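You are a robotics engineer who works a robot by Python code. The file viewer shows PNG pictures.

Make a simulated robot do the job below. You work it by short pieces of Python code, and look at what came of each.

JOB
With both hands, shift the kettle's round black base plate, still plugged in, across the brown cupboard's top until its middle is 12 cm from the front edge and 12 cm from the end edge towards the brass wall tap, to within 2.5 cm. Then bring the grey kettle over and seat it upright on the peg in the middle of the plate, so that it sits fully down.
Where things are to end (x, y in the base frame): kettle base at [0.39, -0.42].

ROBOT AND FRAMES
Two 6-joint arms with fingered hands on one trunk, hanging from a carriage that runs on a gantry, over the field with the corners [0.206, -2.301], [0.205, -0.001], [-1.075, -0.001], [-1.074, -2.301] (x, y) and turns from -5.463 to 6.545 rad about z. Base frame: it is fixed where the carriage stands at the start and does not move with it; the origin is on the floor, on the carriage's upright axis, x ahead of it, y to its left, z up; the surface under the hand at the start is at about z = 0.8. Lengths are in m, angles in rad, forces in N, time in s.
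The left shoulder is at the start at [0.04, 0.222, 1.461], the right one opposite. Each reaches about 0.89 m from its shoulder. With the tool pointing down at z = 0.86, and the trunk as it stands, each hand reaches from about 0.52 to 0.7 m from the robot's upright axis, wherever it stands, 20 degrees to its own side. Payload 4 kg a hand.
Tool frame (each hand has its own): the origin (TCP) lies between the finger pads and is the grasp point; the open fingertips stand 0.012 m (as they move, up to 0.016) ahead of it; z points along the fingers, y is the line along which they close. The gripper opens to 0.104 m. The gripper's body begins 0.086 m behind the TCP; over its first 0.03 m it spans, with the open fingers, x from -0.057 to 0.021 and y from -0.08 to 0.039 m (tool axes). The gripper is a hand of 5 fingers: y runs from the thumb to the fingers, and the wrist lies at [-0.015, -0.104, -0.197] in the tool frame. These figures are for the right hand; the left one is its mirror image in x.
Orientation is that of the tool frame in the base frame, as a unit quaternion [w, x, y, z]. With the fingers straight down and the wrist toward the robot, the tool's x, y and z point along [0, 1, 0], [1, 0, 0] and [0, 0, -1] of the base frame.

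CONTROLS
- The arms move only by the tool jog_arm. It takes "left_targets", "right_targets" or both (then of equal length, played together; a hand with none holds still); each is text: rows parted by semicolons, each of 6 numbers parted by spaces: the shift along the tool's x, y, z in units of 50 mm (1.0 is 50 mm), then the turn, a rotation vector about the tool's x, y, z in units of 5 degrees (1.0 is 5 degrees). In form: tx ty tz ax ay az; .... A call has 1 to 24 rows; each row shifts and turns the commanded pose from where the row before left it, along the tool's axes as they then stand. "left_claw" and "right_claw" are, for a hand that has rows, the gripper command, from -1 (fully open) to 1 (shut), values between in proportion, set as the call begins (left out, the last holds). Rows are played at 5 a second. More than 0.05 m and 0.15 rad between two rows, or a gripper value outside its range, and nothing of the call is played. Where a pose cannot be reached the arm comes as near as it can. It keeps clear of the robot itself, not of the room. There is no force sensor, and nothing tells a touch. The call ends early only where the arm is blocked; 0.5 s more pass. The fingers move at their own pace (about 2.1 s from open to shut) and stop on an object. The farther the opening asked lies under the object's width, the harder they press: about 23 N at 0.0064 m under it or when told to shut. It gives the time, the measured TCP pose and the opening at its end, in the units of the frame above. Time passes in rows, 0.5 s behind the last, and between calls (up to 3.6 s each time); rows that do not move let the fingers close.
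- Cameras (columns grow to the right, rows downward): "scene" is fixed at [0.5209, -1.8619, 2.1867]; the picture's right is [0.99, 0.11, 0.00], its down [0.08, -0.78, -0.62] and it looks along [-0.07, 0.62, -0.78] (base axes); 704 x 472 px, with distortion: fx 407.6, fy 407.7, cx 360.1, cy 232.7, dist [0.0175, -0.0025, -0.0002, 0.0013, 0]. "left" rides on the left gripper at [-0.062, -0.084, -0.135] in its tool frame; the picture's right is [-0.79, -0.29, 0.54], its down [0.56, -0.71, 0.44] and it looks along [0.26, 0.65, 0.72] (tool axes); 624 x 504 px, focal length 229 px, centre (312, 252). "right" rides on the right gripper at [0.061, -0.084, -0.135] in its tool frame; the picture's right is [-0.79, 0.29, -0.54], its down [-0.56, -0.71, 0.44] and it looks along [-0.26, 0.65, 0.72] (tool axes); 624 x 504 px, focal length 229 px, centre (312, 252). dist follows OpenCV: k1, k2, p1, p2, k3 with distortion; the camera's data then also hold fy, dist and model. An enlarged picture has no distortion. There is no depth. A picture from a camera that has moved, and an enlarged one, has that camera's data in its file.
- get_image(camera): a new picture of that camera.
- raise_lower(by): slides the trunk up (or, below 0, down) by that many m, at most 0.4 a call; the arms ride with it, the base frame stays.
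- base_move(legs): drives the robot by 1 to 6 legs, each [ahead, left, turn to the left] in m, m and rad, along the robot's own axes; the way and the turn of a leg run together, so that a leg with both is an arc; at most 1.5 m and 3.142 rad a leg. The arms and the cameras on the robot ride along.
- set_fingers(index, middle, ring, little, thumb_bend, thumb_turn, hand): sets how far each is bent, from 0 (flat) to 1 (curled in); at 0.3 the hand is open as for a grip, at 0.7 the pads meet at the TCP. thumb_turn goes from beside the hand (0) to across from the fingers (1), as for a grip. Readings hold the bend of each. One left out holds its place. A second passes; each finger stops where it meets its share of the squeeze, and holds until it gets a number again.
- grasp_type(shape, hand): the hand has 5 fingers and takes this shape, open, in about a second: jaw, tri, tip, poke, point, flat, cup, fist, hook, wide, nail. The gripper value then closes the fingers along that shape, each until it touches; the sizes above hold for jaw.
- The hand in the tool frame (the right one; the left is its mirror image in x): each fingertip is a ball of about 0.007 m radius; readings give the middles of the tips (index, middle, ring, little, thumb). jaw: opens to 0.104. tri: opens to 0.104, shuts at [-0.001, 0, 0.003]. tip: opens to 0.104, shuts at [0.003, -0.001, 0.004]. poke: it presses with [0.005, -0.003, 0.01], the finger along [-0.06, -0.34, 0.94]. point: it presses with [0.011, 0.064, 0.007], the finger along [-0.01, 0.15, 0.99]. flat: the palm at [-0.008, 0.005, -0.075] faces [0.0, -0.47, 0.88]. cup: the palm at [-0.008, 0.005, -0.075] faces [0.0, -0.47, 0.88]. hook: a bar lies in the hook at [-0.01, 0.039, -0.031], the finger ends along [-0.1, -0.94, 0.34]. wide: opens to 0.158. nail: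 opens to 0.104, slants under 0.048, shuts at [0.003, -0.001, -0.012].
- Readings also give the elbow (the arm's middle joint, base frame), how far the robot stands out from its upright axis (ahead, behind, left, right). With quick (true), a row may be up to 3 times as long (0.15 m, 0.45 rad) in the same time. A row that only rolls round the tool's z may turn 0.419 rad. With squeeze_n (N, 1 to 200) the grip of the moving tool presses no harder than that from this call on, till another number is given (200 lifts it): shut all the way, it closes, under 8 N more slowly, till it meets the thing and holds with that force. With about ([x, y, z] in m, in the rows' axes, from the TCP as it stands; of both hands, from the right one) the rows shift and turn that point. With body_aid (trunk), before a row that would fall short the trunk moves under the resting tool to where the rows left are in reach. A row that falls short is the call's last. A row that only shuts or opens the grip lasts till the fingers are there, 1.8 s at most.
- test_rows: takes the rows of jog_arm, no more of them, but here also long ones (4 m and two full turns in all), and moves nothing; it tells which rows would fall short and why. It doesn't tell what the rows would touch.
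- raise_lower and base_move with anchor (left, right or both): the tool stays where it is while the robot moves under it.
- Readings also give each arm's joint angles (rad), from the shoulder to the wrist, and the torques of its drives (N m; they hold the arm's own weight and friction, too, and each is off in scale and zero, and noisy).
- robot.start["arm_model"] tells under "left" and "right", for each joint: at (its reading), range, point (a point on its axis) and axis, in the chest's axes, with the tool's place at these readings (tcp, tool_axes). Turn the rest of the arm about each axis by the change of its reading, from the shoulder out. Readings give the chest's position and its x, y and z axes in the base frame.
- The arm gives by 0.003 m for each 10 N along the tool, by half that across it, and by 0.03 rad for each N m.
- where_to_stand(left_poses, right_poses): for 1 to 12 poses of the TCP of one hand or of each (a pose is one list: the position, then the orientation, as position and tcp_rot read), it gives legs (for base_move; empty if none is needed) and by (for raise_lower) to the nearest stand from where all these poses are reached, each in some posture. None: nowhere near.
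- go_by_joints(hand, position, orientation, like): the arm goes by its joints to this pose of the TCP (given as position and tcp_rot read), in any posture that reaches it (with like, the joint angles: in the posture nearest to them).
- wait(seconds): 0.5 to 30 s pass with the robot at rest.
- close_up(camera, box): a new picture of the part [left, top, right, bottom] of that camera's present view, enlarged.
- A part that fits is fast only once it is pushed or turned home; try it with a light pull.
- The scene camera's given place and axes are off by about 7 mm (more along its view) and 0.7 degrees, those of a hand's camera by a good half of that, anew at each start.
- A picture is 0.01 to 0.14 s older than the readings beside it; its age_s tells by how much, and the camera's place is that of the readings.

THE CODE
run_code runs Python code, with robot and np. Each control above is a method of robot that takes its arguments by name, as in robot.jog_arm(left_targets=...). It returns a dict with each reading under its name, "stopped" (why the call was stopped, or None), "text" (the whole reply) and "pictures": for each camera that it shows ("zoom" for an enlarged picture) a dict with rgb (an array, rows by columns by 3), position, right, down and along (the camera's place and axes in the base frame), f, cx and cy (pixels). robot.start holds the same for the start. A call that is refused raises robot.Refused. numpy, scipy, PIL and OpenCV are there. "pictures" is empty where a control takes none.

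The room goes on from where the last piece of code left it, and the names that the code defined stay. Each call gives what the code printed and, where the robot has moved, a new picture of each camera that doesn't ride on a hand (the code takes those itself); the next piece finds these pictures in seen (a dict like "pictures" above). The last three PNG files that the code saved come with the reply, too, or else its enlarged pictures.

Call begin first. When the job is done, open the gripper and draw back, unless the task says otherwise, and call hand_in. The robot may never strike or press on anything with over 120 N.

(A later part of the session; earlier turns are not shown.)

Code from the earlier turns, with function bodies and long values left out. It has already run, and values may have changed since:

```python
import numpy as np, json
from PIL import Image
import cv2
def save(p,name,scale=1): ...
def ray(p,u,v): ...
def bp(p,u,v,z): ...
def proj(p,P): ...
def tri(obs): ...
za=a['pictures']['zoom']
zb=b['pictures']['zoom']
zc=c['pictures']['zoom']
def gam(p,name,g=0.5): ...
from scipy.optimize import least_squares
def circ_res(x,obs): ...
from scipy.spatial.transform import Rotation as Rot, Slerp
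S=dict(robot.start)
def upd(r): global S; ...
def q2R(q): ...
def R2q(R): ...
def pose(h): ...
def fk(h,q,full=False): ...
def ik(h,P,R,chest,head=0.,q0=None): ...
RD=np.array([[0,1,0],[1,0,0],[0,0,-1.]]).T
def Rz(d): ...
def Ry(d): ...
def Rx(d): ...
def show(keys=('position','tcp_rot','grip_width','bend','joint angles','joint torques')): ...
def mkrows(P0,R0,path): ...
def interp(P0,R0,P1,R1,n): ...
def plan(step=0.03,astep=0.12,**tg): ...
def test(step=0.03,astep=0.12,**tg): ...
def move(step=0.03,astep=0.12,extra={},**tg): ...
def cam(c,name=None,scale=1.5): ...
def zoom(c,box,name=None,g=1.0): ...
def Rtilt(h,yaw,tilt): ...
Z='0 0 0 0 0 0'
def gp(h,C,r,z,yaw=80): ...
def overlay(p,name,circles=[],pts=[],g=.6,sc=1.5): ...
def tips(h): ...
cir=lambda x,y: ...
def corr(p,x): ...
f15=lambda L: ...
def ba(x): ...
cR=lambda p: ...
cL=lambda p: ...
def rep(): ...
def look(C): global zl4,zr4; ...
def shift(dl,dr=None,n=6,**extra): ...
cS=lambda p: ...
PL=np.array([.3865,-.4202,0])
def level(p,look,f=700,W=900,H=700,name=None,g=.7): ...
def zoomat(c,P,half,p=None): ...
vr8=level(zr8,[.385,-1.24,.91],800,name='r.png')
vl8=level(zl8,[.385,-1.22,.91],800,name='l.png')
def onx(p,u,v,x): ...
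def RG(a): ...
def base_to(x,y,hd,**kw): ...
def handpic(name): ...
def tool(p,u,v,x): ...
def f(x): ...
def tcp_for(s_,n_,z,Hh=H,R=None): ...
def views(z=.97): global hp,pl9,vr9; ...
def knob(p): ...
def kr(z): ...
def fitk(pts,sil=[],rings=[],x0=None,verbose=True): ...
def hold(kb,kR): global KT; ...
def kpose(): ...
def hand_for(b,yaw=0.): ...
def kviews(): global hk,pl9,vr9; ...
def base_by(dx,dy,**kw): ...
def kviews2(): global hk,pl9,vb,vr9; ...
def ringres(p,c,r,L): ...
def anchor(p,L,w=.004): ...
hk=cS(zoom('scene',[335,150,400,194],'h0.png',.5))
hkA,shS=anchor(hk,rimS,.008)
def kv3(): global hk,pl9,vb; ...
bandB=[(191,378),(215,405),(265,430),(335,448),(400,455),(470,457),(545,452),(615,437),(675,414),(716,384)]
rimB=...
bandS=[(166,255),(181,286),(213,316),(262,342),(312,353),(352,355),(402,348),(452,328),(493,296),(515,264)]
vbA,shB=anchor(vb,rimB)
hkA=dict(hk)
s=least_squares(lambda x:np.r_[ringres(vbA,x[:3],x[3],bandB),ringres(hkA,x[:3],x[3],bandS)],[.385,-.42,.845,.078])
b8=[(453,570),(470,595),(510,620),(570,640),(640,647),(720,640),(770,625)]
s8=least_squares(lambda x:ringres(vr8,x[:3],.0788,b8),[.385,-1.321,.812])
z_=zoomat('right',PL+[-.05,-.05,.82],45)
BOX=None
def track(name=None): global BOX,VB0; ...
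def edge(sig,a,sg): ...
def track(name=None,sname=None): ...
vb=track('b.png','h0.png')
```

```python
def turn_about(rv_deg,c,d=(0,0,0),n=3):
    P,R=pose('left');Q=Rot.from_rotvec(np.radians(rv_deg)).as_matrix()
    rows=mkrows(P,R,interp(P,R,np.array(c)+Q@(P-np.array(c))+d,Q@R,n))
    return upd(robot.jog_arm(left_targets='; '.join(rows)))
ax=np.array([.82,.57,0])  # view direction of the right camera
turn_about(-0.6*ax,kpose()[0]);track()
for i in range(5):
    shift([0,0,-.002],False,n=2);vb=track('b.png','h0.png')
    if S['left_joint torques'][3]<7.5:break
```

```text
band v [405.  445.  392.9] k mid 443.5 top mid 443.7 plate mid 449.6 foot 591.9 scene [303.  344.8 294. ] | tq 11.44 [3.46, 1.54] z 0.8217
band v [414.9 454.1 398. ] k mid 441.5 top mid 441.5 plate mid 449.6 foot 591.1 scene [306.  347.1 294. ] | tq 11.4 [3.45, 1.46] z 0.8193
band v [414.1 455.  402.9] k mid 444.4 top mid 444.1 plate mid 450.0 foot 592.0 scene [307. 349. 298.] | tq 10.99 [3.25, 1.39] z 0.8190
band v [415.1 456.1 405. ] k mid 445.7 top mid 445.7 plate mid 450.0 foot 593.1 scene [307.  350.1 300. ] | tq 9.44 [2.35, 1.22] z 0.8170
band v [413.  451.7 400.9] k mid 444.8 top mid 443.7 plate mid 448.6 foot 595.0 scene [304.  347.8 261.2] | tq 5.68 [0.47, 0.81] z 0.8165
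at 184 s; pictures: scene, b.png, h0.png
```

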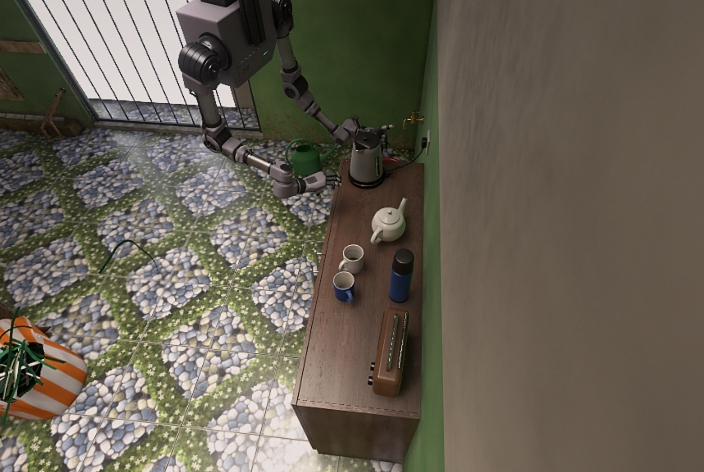

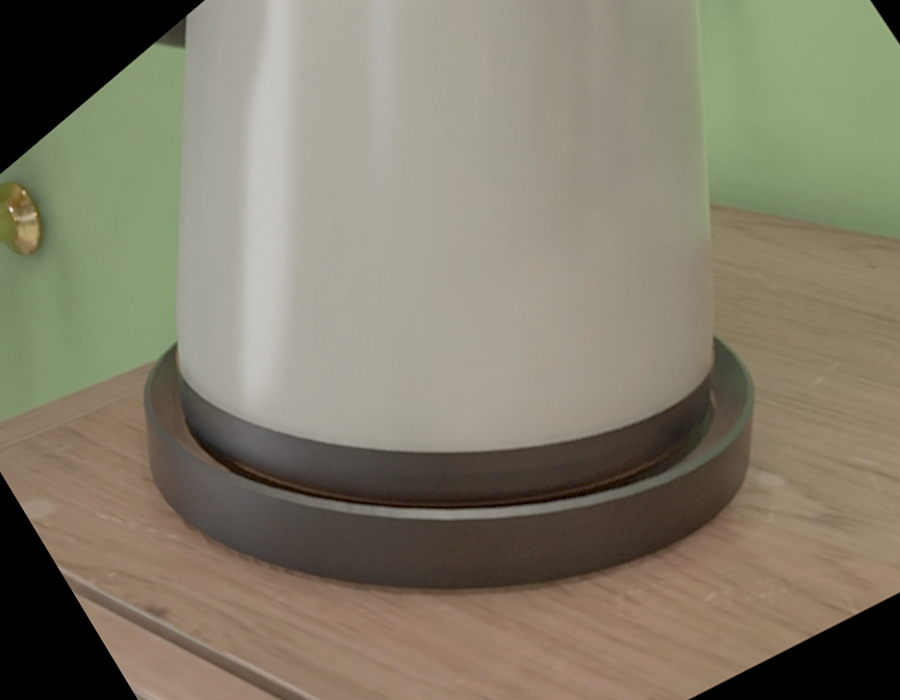

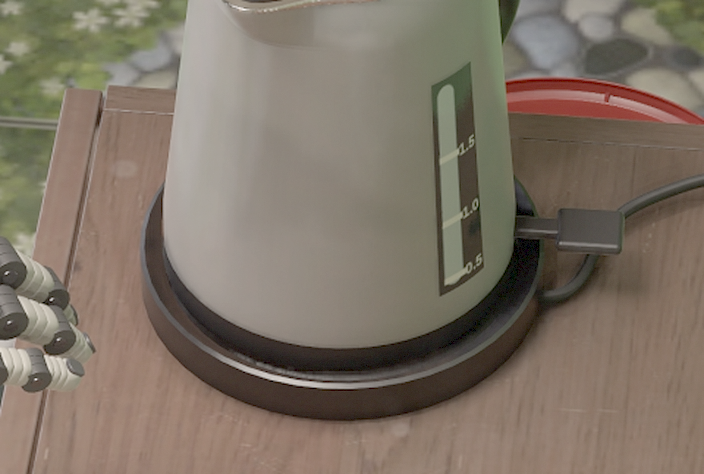

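```python
for c in(.5,0,-.5,-1):
    upd(robot.jog_arm(left_targets=';'.join([Z]*4),left_claw=c));print(c,S['left_bend']);vb=track('b.png')
print(S['left_fingertips'])
hp=handpic('h0.png');pl9=cL(cam('left','l.png'))
```

```text
0.5 [0.86, 0.85, 0.85, 0.87, 0.76, 0.13]
band v [423.9 462.2 409. ] k mid 443.0 top mid 442.3 plate mid 449.4 foot 595.1 scene [312.  351.7 299. ] | tq 4.74 [0.41, 0.12] z 0.8144
0 [0.81, 0.79, 0.8, 0.81, 0.76, 0.13]
band v [423.  462.8 408. ] k mid 444.0 top mid 443.7 plate mid 450.0 foot 595.0 scene [312.  351.8 299. ] | tq 5.32 [0.88, -0.01] z 0.8128
-0.5 [0.74, 0.71, 0.73, 0.75, 0.75, 0.14]
band v [422.9 462.7 409. ] k mid 444.2 top mid 444.1 plate mid 450.1 foot 594.9 scene [313.  351.9 299. ] | tq 6.12 [1.13, -0.09] z 0.8127
-1 [0.59, 0.53, 0.58, 0.67, 0.75, 0.13]
band v [422. 462. 408.] k mid 444.6 top mid 444.2 plate mid 450.5 foot 594.1 scene [312.  351.9 299. ] | tq 6.29 [0.85, -0.15] z 0.8129
[[-0.0091, 0.0336, -0.0168], [0.0096, 0.0365, -0.0099], [0.0298, 0.0309, -0.016], [0.0483, 0.0208, -0.032], [-0.0497, 0.0484, -0.0418]]
at 190 s; pictures: scene, b.png, h0.png, l.png
```

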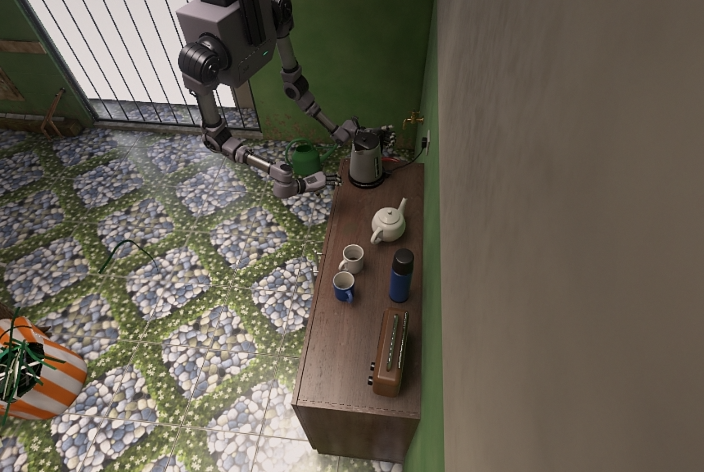

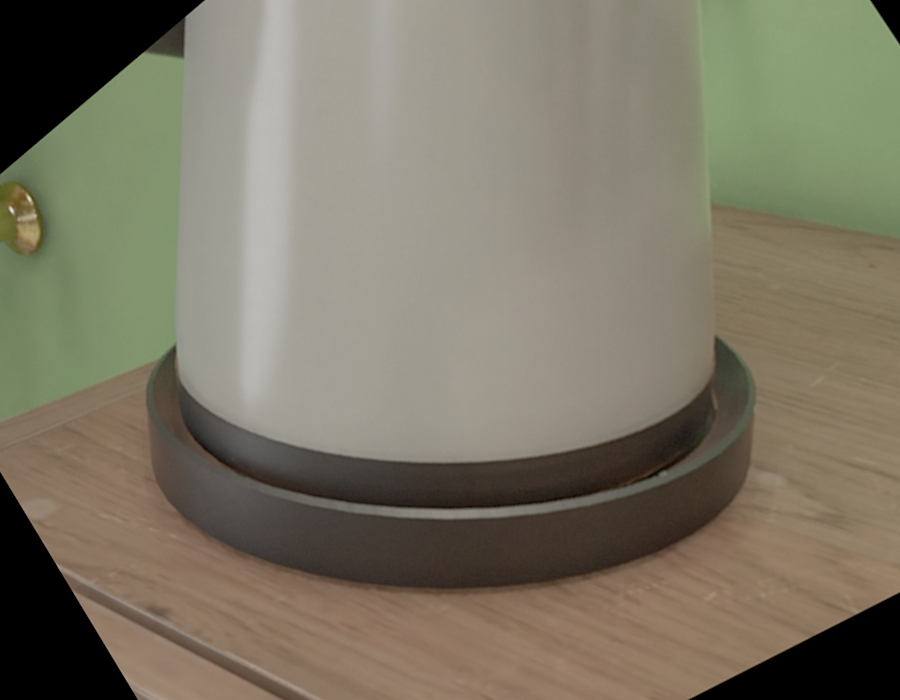

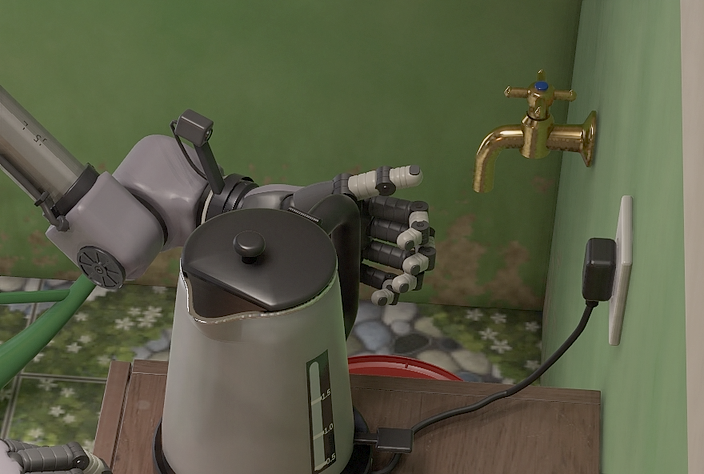

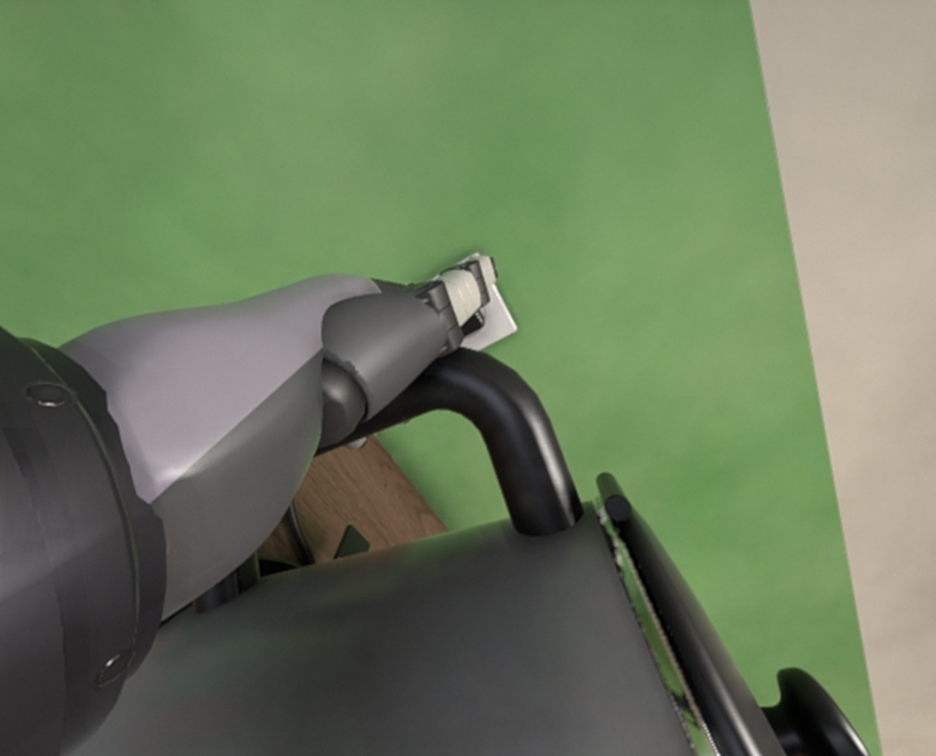

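```python
shift([.003,.012,.002],False,n=4);track()
shift([.004,.04,.005],False,n=6);track()
shift([-.02,.04,.03],False,n=5);vb=track('b.png')
hp=handpic('h0.png');pl9=cL(cam('left','l.png'));show(('position','joint angles'))
```

```text
band v [421.9 461.  406.1] k mid 443.5 top mid 442.9 plate mid 449.5 foot 593.1 scene [312.  351.7 299.9] | tq 6.3 [1.01, -0.08] z 0.8139
band v [422. 461. 407.] k mid 442.9 top mid 442.4 plate mid 448.9 foot 593.9 scene [312.  351.7 300. ] | tq 6.02 [1.15, -0.08] z 0.8222
band v [422.  461.2 407. ] k mid 443.1 top mid 442.7 plate mid 449.2 foot 594.0 scene [312.  351.7 351.9] | tq 6.27 [1.16, -0.08] z 0.8504
left position=[0.4565, -0.2735, 1.0025] joint angles=[-0.204, 0.244, 0.0, 1.154, 0.003, 0.67, 1.955]
right position=[0.2419, -0.6348, 0.9242] joint angles=[-0.279, -0.065, 0.0, 1.73, 1.201, -0.929, -1.487]
base [-0.0957, -0.4565, -0.35] chest [-0.095, -0.4555, 1.4917] t 194.7
at 195 s; pictures: scene, b.png, h0.png, l.png
```

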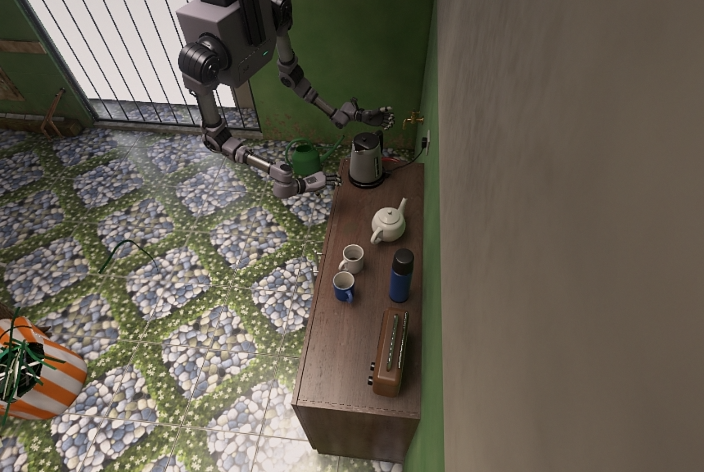

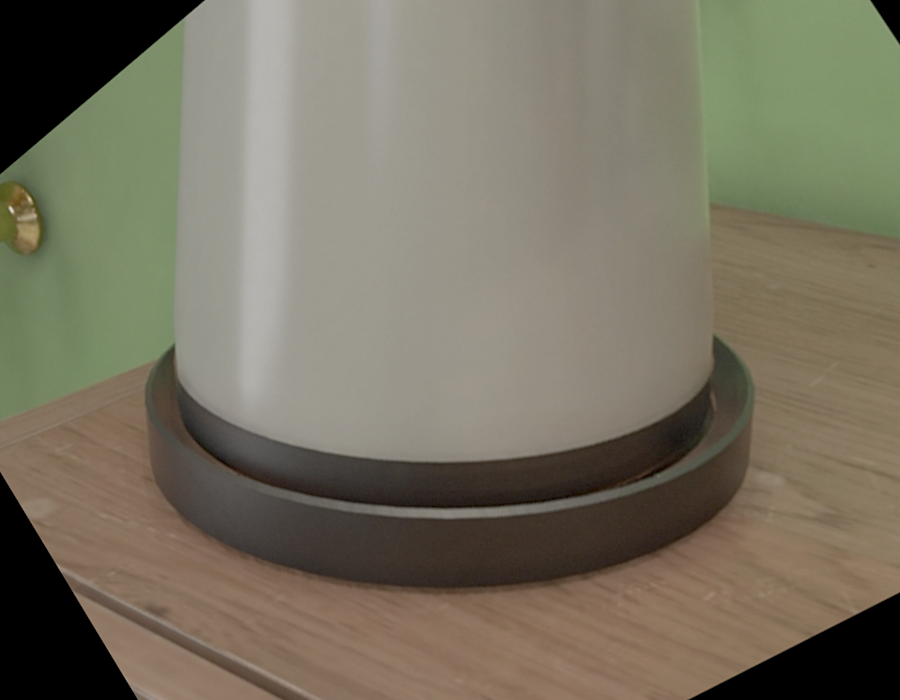

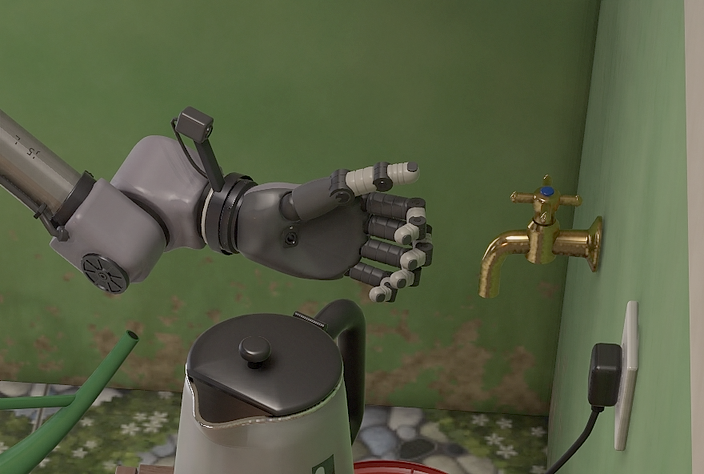

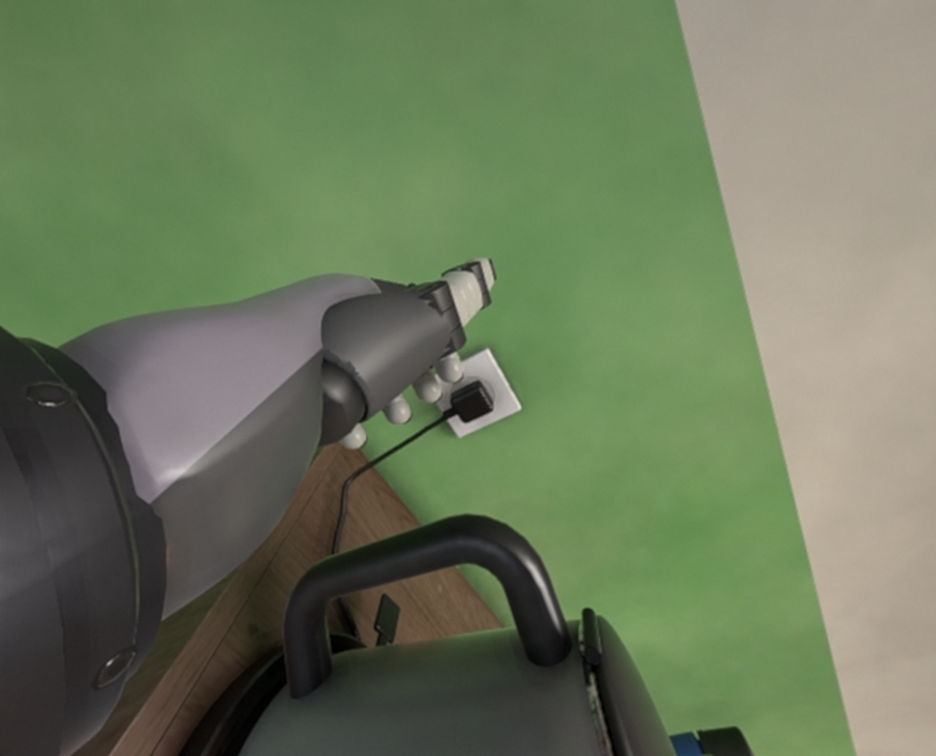

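```python
vbR=vb
shift([-.01,.04,0],False,n=4)
base_by(-.17,0)
upd(robot.raise_lower(by=-0.07))
show(('position',))
zl_=zoomat('left',PL+[0,0,.90],125);vlf=level(zl_,PL+[0,0,.90],750,name='l.png',g=.55)
zl_=zoomat('left',PL+[0,0,.83],65);vlb=level(zl_,PL+[0,0,.83],1400,name='b.png',g=.5)
zr_=zoomat('right',PL+[0,0,.90],90);vrf=level(zr_,PL+[0,0,.90],1300,name='r.png',g=.55)
print(vlf['position'],vrf['position'])
```

```text
[-0.2621, -0.4552, -0.346]
left position=[0.2761, -0.235, 0.9328]
right position=[0.0719, -0.6387, 0.8556]
base [-0.2676, -0.4564, -0.343] chest [-0.266, -0.4589, 1.4221] t 199.1
[ 0.1324 -0.1524  0.981 ] [-0.0898 -0.6624  0.9188]
at 199 s; pictures: scene, l.png, b.png, r.png
```

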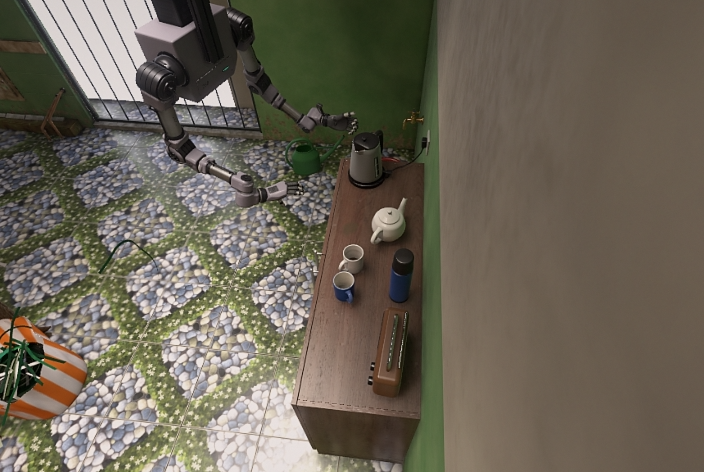

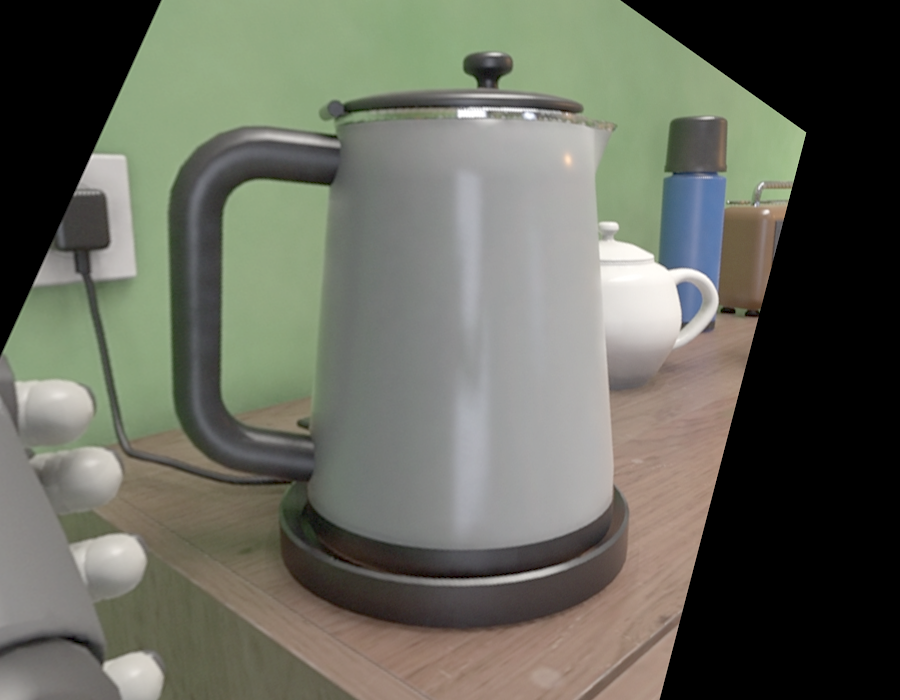

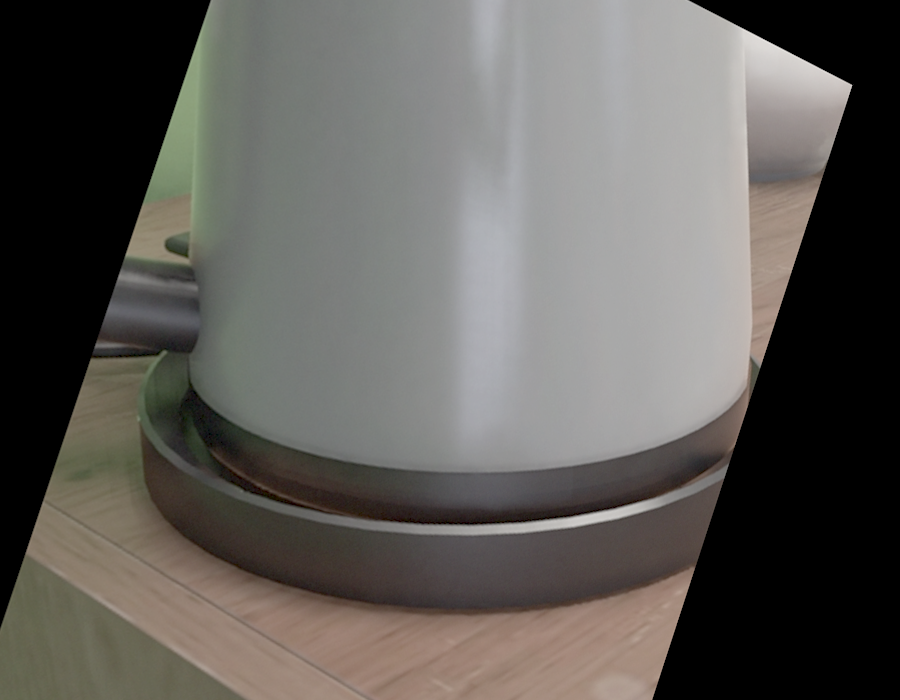

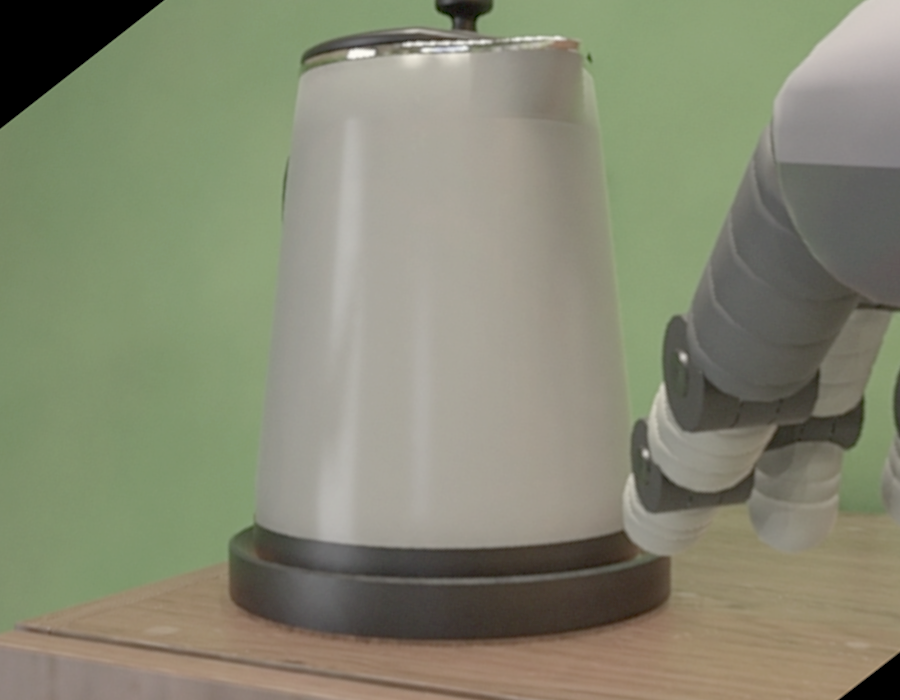

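```python
hk=cS(zoom('scene',[335,150,400,194],'h0.png',.5))
zl_=zoomat('left',PL+[0,0,.82],78);vlb=level(zl_,PL+[0,0,.82],1500,name='l.png',g=.5)
gam(vbR,'b.png',.5)
```

```text
at 199 s; pictures: h0.png, l.png, b.png
```

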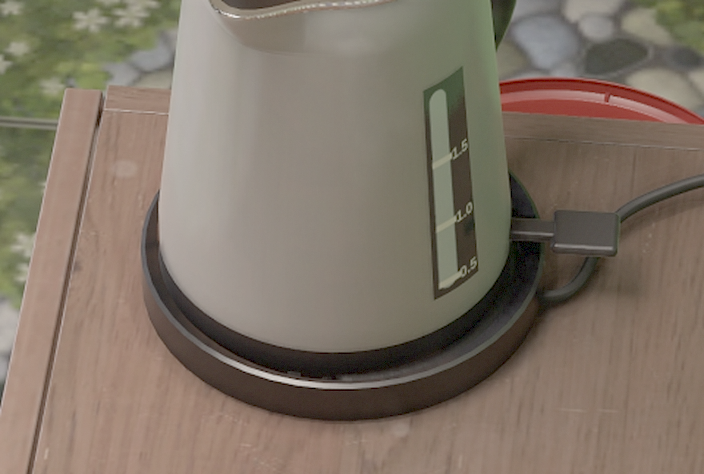

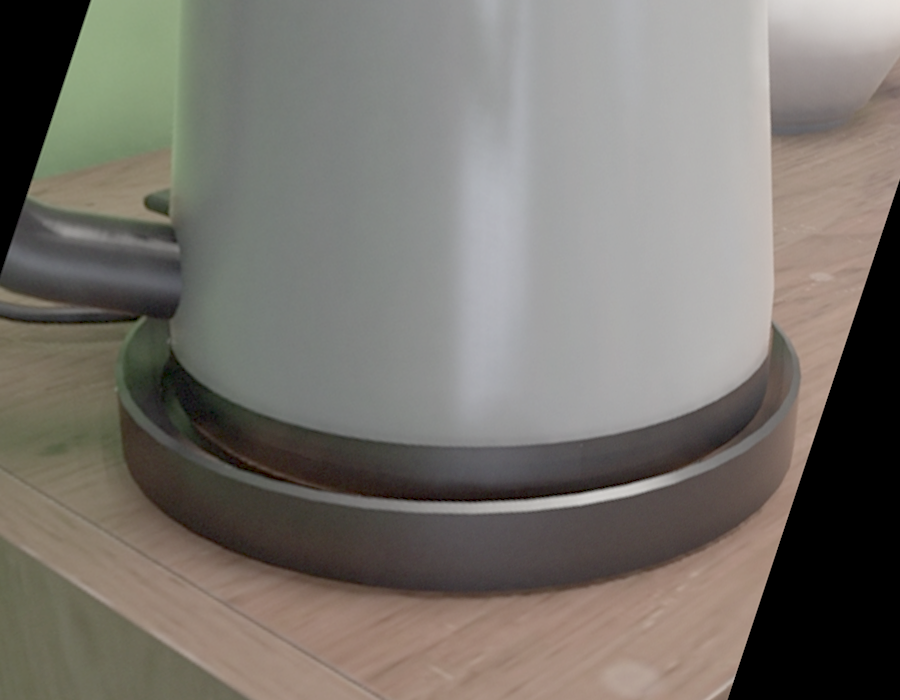

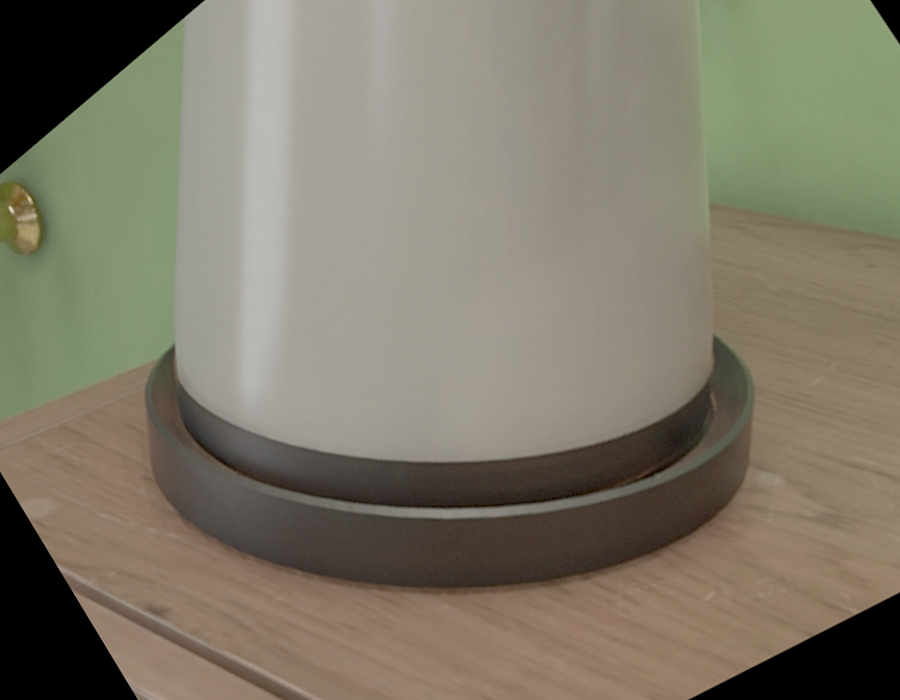

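```python
from scipy.ndimage import map_coordinates
def refine(p,L,sg,w=7):
    g=cv2.GaussianBlur(p['rgb'].astype(np.float32).mean(2),(0,0),1.0);L=np.array(L,float);out=[]
    T=np.gradient(L,axis=0)
    for (u,v),t in zip(L,T):
        t=t/np.linalg.norm(t);n=np.array([-t[1],t[0]]);k=np.arange(-w,w+.1,.5)
        sig=np.mean([map_coordinates(g,[v+k*n[1]+j*t[1],u+k*n[0]+j*t[0]],order=1) for j in(-3,0,3)],0)
        e=edge(sig,0,sg)*.5-w;out.append((u+e*n[0],v+e*n[1]))
    return out
bL=refine(vlb,[(178,362),(210,392),(265,418),(330,435),(400,444),(480,447),(560,442),(640,427),(710,401),(755,372)],-1)
bR=refine(vbR,[(183,392),(205,412),(260,438),(330,455),(400,461),(470,461),(540,453),(610,438),(670,412),(703,388)],-1)
bS=refine(hk,[(164,262),(180,290),(210,315),(260,341),(310,351),(350,351),(400,343),(450,322),(485,293),(503,268)],-1,5)
rL=refine(vlb,[(125,412),(160,446),(220,478),(300,501),(380,511),(460,515),(540,512),(620,497),(700,468),(765,430),(795,395)],-1,5)+[(118,385),(801,372),(135,328),(785,338)]
rR=[(146,399),(162,440),(237,486),(332,510),(432,518),(522,515),(622,498),(702,464),(748,419),(755,394),(155,364),(733,351)]
rS=[(140,250),(149,290),(182,335),(232,368),(291,386),(341,390),(401,383),(461,360),(511,322),(539,280),(544,248),(534,205),(147,214)]
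cams=[]
for p,r_,w in((vlb,rL,.004),(vbR,rR,.004),(hk,rS,.008)):cams.append(anchor(p,r_,w)[0])
def tring(p,x,L):
    a=np.linspace(0,2*np.pi,4000);Q=x[:3]+np.c_[x[3]*np.cos(a),x[3]*np.sin(a),0*a]@Rot.from_rotvec([x[4],x[5],0]).as_matrix().T;out=[]
    for u,v in L:
        o,d=ray(p,u,v);E=Q-o;E=E-np.outer(E@d,d);i=np.argmin((E**2).sum(1));out.append(np.linalg.norm(E[i])*np.sign(E[i]@(Q[i]-x[:3])))
    return np.array(out)
s=least_squares(lambda x:np.r_[tring(cams[0],x,bL),tring(cams[1],x,bR),tring(cams[2],x,bS)],[.384,-.42,.831,.079,.001,.001],diff_step=None,x_scale=[.001]*4+[.01]*2)
print(s.x,'offset',s.x[:2]-PL[:2],'tilt deg',np.degrees(s.x[4:]),np.round(s.fun*1000,1))
vlfA=dict(vlf);vlfA['position']=cams[0]['position']
print('knob',tri([(vlf,488,65),(vrf,464,2)]))
kb,kR=fitk([(vlf,'knob',(488,65)),(vlf,'hinge',(333,110))],sil=[(vlf,[(330,210),(323,300),(315,390),(596,200),(603,300),(610,400),(614,470)]),(vrf,[(297,100),(283,230),(270,370),(257,500),(597,100),(612,230),(627,370)])],x0=np.array([.384,-.42,.817,.001,.001,-.45]))
```

```text
cam shift [ 0.001  -0.0038 -0.002 ] 1.0
cam shift [0.001  0.001  0.0004] 0.7
cam shift [-0.001  -0.0008 -0.0024] 1.4
[ 0.3833 -0.4207  0.8332  0.079  -0.001  -0.0052] offset [-0.0032 -0.0005] tilt deg [-0.0568 -0.2977] [ 0.2  0.1  0.1  0.   0.1 -0.1 -0.  -0.2 -0.4 -0.6 -0.  -0.   0.1  0.1
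 -0.   0.1  0.1  0.1 -0.1  0.   0.2  0.3  0.3  0.1  0.1 -0.1 -0.1 -0.2
 -0.2  0.1]
knob (array([ 0.3739, -0.4329,  1.0369]), [array([ 0.5, -2.4]), array([0.2, 2.8])])
bottom centre [ 0.3795 -0.4223  0.8124] axis [ 0.0021 -0.0003  1.    ] tilt 0.1 handle dir 69.7 res [0.1 0.2 0.3 0.1 0.2 0.6 0.3 0.8 1.7 0.  0.3 0.7 0.5 0.5 0.8 0.4 0.4 0.2
 1.1 1.6]
at 199 s; pictures: none, as the robot has not moved
```

```python
upd(robot.grasp_type(shape='point',hand='right'))
print(S['right_fingertips'])
Rp=Rz(25)@Ry(-45)@RD
ft=np.array(S['right_fingertips'][0])
def tcp_tip(x,z=.866):return np.array([x,-.421,z])-Rp@ft
print(tcp_tip(.30),ik('right',tcp_tip(.30),Rp,S['chest position'],S['robot x, y, heading'][2]))
print([np.round(tcp_tip(.30)+Rp@np.array(t),3) for t in S['right_fingertips']],tcp_tip(.30)+Rp@[.061,-.084,-.135])
test(right=(tcp_tip(.20,.89),Rp))
```

```text
[[0.0107, 0.0609, 0.0025], [-0.0096, -0.0078, -0.0515], [-0.0255, -0.0119, -0.057], [-0.0425, -0.0122, -0.0619], [0.0204, 0.033, -0.0268]]
[ 0.2639 -0.4496  0.8247] (array([ 0.4247, -0.3374,  0.    ,  0.3832,  2.1075, -0.6476, -2.6693]), np.float64(0.00014433358928414689), np.float64(0.06403325808982663))
[array([ 0.3  , -0.421,  0.866]), array([ 0.23 , -0.476,  0.856]), array([ 0.231, -0.493,  0.857]), array([ 0.234, -0.51 ,  0.86 ]), array([ 0.259, -0.429,  0.867])] [ 0.0978 -0.4598  0.8608]
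right hand would fall short: row 3, 4, 5, 6, 7, 8 (row 3: the arm would meet the robot's body; short by 0.027 m and 0.035 rad; no clear posture reaches the last pose from here; with body_aid the robot looks for a place from which the rows are in reach)
right fingertips at the last pose, as now bent (base frame): [[0.201, -0.42, 0.89], [0.131, -0.476, 0.879], [0.132, -0.493, 0.88], [0.135, -0.509, 0.883], [0.161, -0.429, 0.89]]
at 201 s; pictures: scene
```

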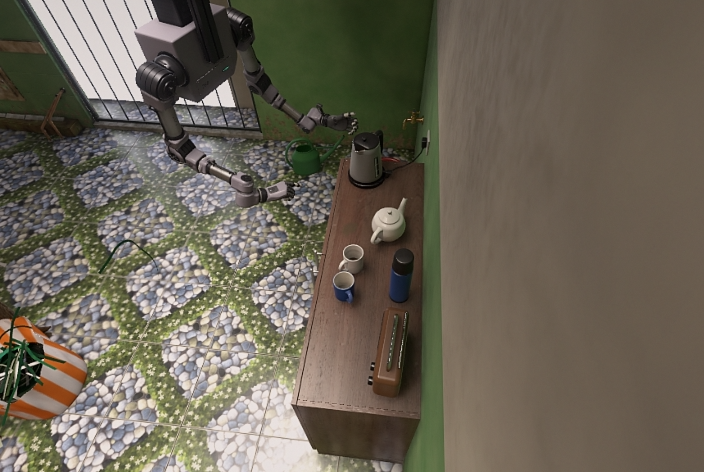

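```python
base_by(.05,.19)
show(('position',))
print(ik('right',tcp_tip(.30),Rp,S['chest position'],S['robot x, y, heading'][2]))
test(right=(tcp_tip(.25,.875),Rp));test(right=(tcp_tip(.305),Rp))
```

```text
[-0.217, -0.2722, -0.347]
left position=[0.3254, -0.0451, 0.9302]
right position=[0.1222, -0.4491, 0.8544]
base [-0.217, -0.2722, -0.347] chest [-0.2146, -0.2699, 1.4216] t 202.7
(array([ 0.1324, -0.0859,  0.    ,  1.0728,  1.6722, -0.7476, -1.9569]), np.float64(2.717380283619932e-13), np.float64(0.31551597128937536))
every row is in reach
right fingertips at the last pose, as now bent (base frame): [[0.249, -0.422, 0.874], [0.178, -0.478, 0.869], [0.179, -0.495, 0.871], [0.182, -0.511, 0.873], [0.209, -0.433, 0.875]]
every row is in reach
right fingertips at the last pose, as now bent (base frame): [[0.304, -0.421, 0.865], [0.233, -0.478, 0.86], [0.234, -0.495, 0.862], [0.237, -0.511, 0.865], [0.264, -0.432, 0.866]]
at 203 s; pictures: scene
```

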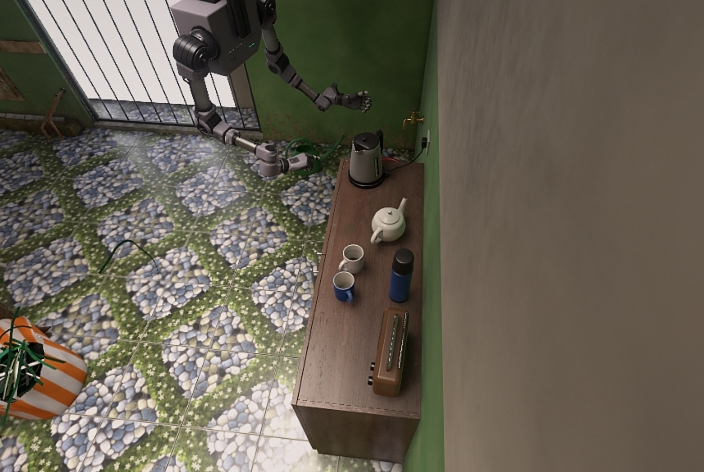

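```python
move(step=.015,astep=.05,right=(tcp_tip(.25,.875),Rp))
move(step=.006,right=(tcp_tip(.288),Rp))
def strack(name=None):
    sz=zoom('scene',[335,150,400,194],name,.5);s_=cv2.GaussianBlur(sz['rgb'].astype(np.float32),(0,0),1.2);L=s_.mean(2)
    ga=edge(L[235:250,415:450].mean(0),415,-1)
    pr_=edge(L[235:250,530:560].mean(0),530,1);pl_=edge(L[290:305,128:156].mean(0),128,-1)
    bv=edge(L[335:368,335:347].mean(1),335,-1)
    print('gauge u %.1f plate right %.1f band v %.1f'%(ga,pr_,bv),'tip',tips('right')[0],S['right_joint torques'])
strack('h0.png')
zl_=zoomat('left',PL+[-.03,0,.85],70);vlb=level(zl_,PL+[-.03,0,.85],1500,name='l.png',g=.5)
```

```text
right [ 0.2158 -0.4485  0.8345] err [0.0019 0.0011 0.0008] [-0.2  0.1  0. ]
right [ 0.251  -0.4502  0.8246] err [-0.0009 -0.0006 -0.0001] [ 0.1 -0.2 -0.1]
gauge u 430.3 plate right 554.9 band v 351.7 tip [ 0.2861 -0.4216  0.8646] [8.93, -2.41, -0.07, 6.52, 0.72, -0.41, 0.1]
at 206 s; pictures: scene, h0.png, l.png
```

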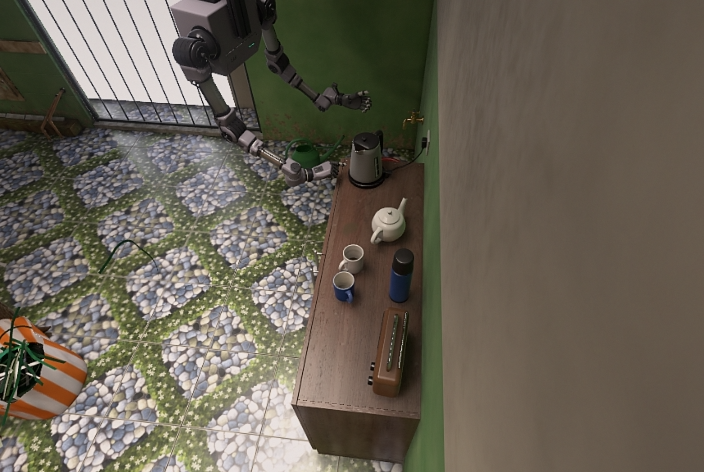

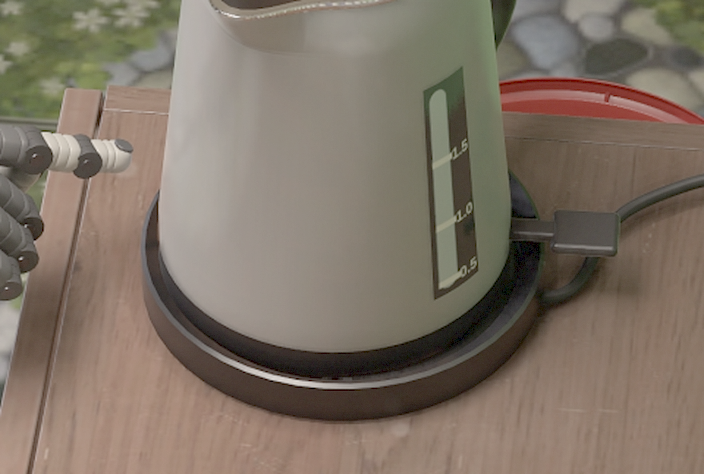

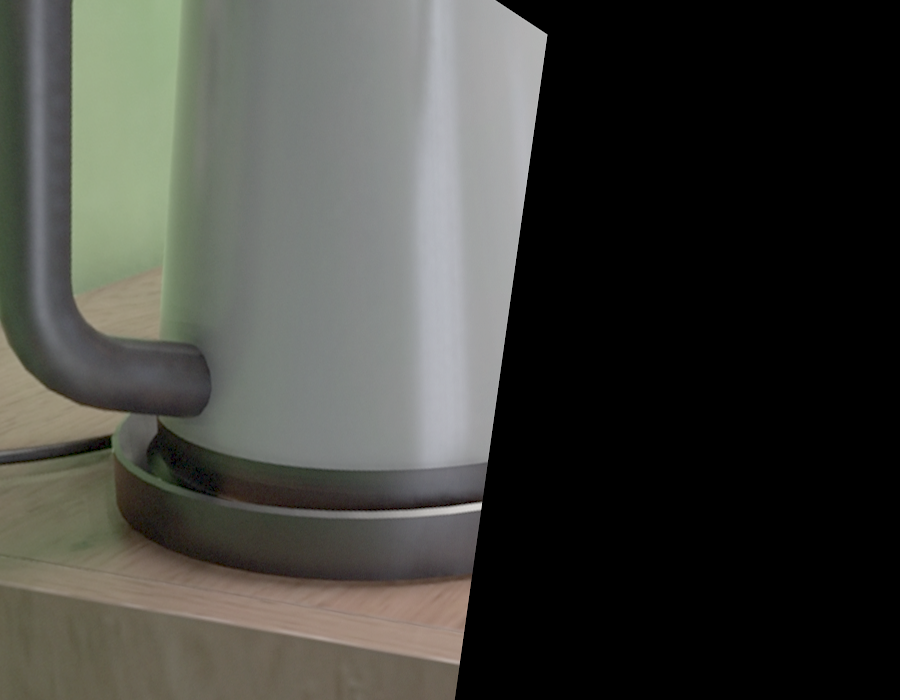

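```python
def strack(name=None):
    sz=zoom('scene',[335,150,400,194],name,.5);s_=cv2.GaussianBlur(sz['rgb'].astype(np.float32),(0,0),1.2);L=s_.mean(2)
    ga=edge(L[235:250,415:450].mean(0),415,-1)
    pl_=edge(s_[285:300,128:156,0].mean(0),128,-1)
    bv=edge(L[335:368,335:347].mean(1),335,-1)
    print('gauge u %.1f plate left %.1f band v %.1f'%(ga,pl_,bv),'tip',tips('right')[0],S['right_joint torques'][0],S['right_joint torques'][3])
    return ga,pl_
g0,p0=strack()
shift(False,[.010,0,0],n=4);strack()
for i in range(9):
    shift(False,[.0015,0,0],n=2);g1,p1_=strack('h0.png')
    if g1-g0>5.5 or p1_-p0>2:break
shift(False,[-.015,0,0],n=4);strack('h1.png')
```

```text
gauge u 430.5 plate left 142.8 band v 351.7 tip [ 0.2861 -0.4216  0.8646] 8.93 6.52
gauge u 430.3 plate left 142.9 band v 351.7 tip [ 0.2959 -0.4211  0.8631] 9.62 6.57
gauge u 430.3 plate left 142.9 band v 351.7 tip [ 0.2973 -0.4227  0.8644] 9.1 6.53
gauge u 430.3 plate left 142.9 band v 351.7 tip [ 0.2978 -0.4228  0.8644] 10.73 5.82
gauge u 430.3 plate left 142.9 band v 351.7 tip [ 0.2978 -0.4226  0.8643] 10.92 6.29
gauge u 430.3 plate left 142.9 band v 351.7 tip [ 0.302  -0.423   0.8636] 10.46 5.7
gauge u 430.8 plate left 143.0 band v 351.8 tip [ 0.3013 -0.4234  0.8684] 11.65 6.17
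gauge u 432.0 plate left 143.2 band v 351.9 tip [ 0.3024 -0.4229  0.8689] 12.28 6.53
gauge u 436.2 plate left 143.2 band v 352.0 tip [ 0.3041 -0.4229  0.8712] 12.34 5.91
gauge u 435.9 plate left 143.1 band v 351.9 tip [ 0.2912 -0.4227  0.8697] 10.21 6.21
at 215 s; pictures: scene, h0.png, h1.png
```

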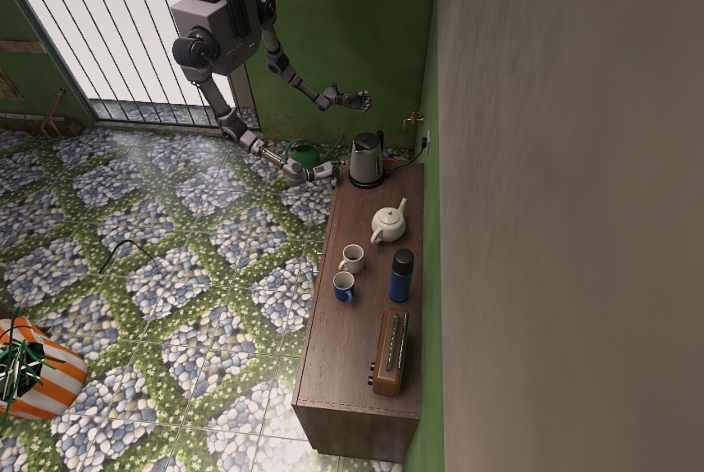

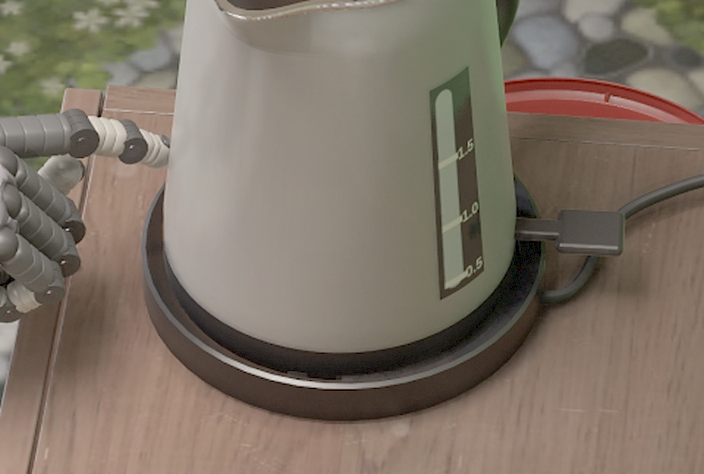

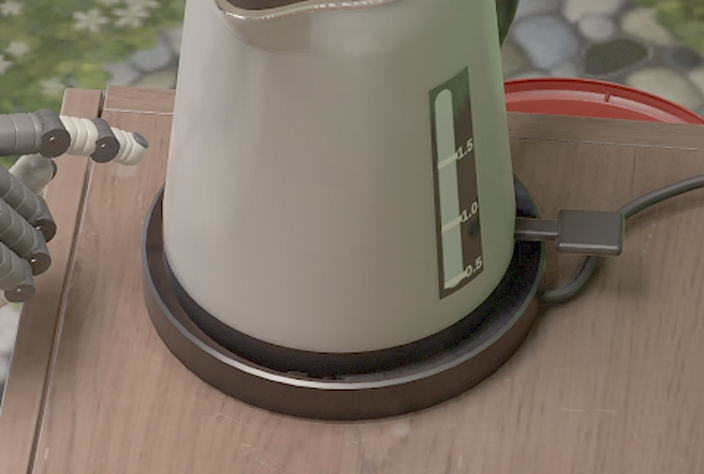

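```python
shift(False,[-.08,0,.03],n=6)
base_by(-.18,-.1)
upd(robot.raise_lower(by=0.10))
upd(robot.grasp_type(shape='jaw',hand='right'));upd(robot.grasp_type(shape='jaw',hand='left'))
upd(robot.wait(seconds=2))
show(('position','grip_width'))
strack()
za2=zoom('scene',[330,100,450,220]);zb2=zoom('scene',[280,270,440,430]);zc2=zoom('scene',[300,170,440,310])
row=lambda a_,b_:np.hstack([a_['rgb'],b_['rgb']])
Image.fromarray(row(za,za2)).save('c1.png');Image.fromarray(np.vstack([row(zc,zc2),row(zb,zb2)])).save('c2.png')
zr_=zoomat('right',PL+[0,0,.90],85);vrf=level(zr_,PL+[0,0,.90],1300,name='r.png',g=.65)
```

```text
[-0.3966, -0.3785, -0.345]
left position=[0.1447, -0.151, 1.0313] grip_width=0.0969
right position=[-0.0036, -0.5551, 0.9552] grip_width=0.1033
base [-0.397, -0.3787, -0.345] chest [-0.3964, -0.3752, 1.5181] t 223.7
gauge u 435.9 plate left 143.0 band v 351.9 tip [ 0.0306 -0.5273  0.9932] 5.39 6.55
at 225 s; pictures: scene, c1.png, c2.png, r.png
```

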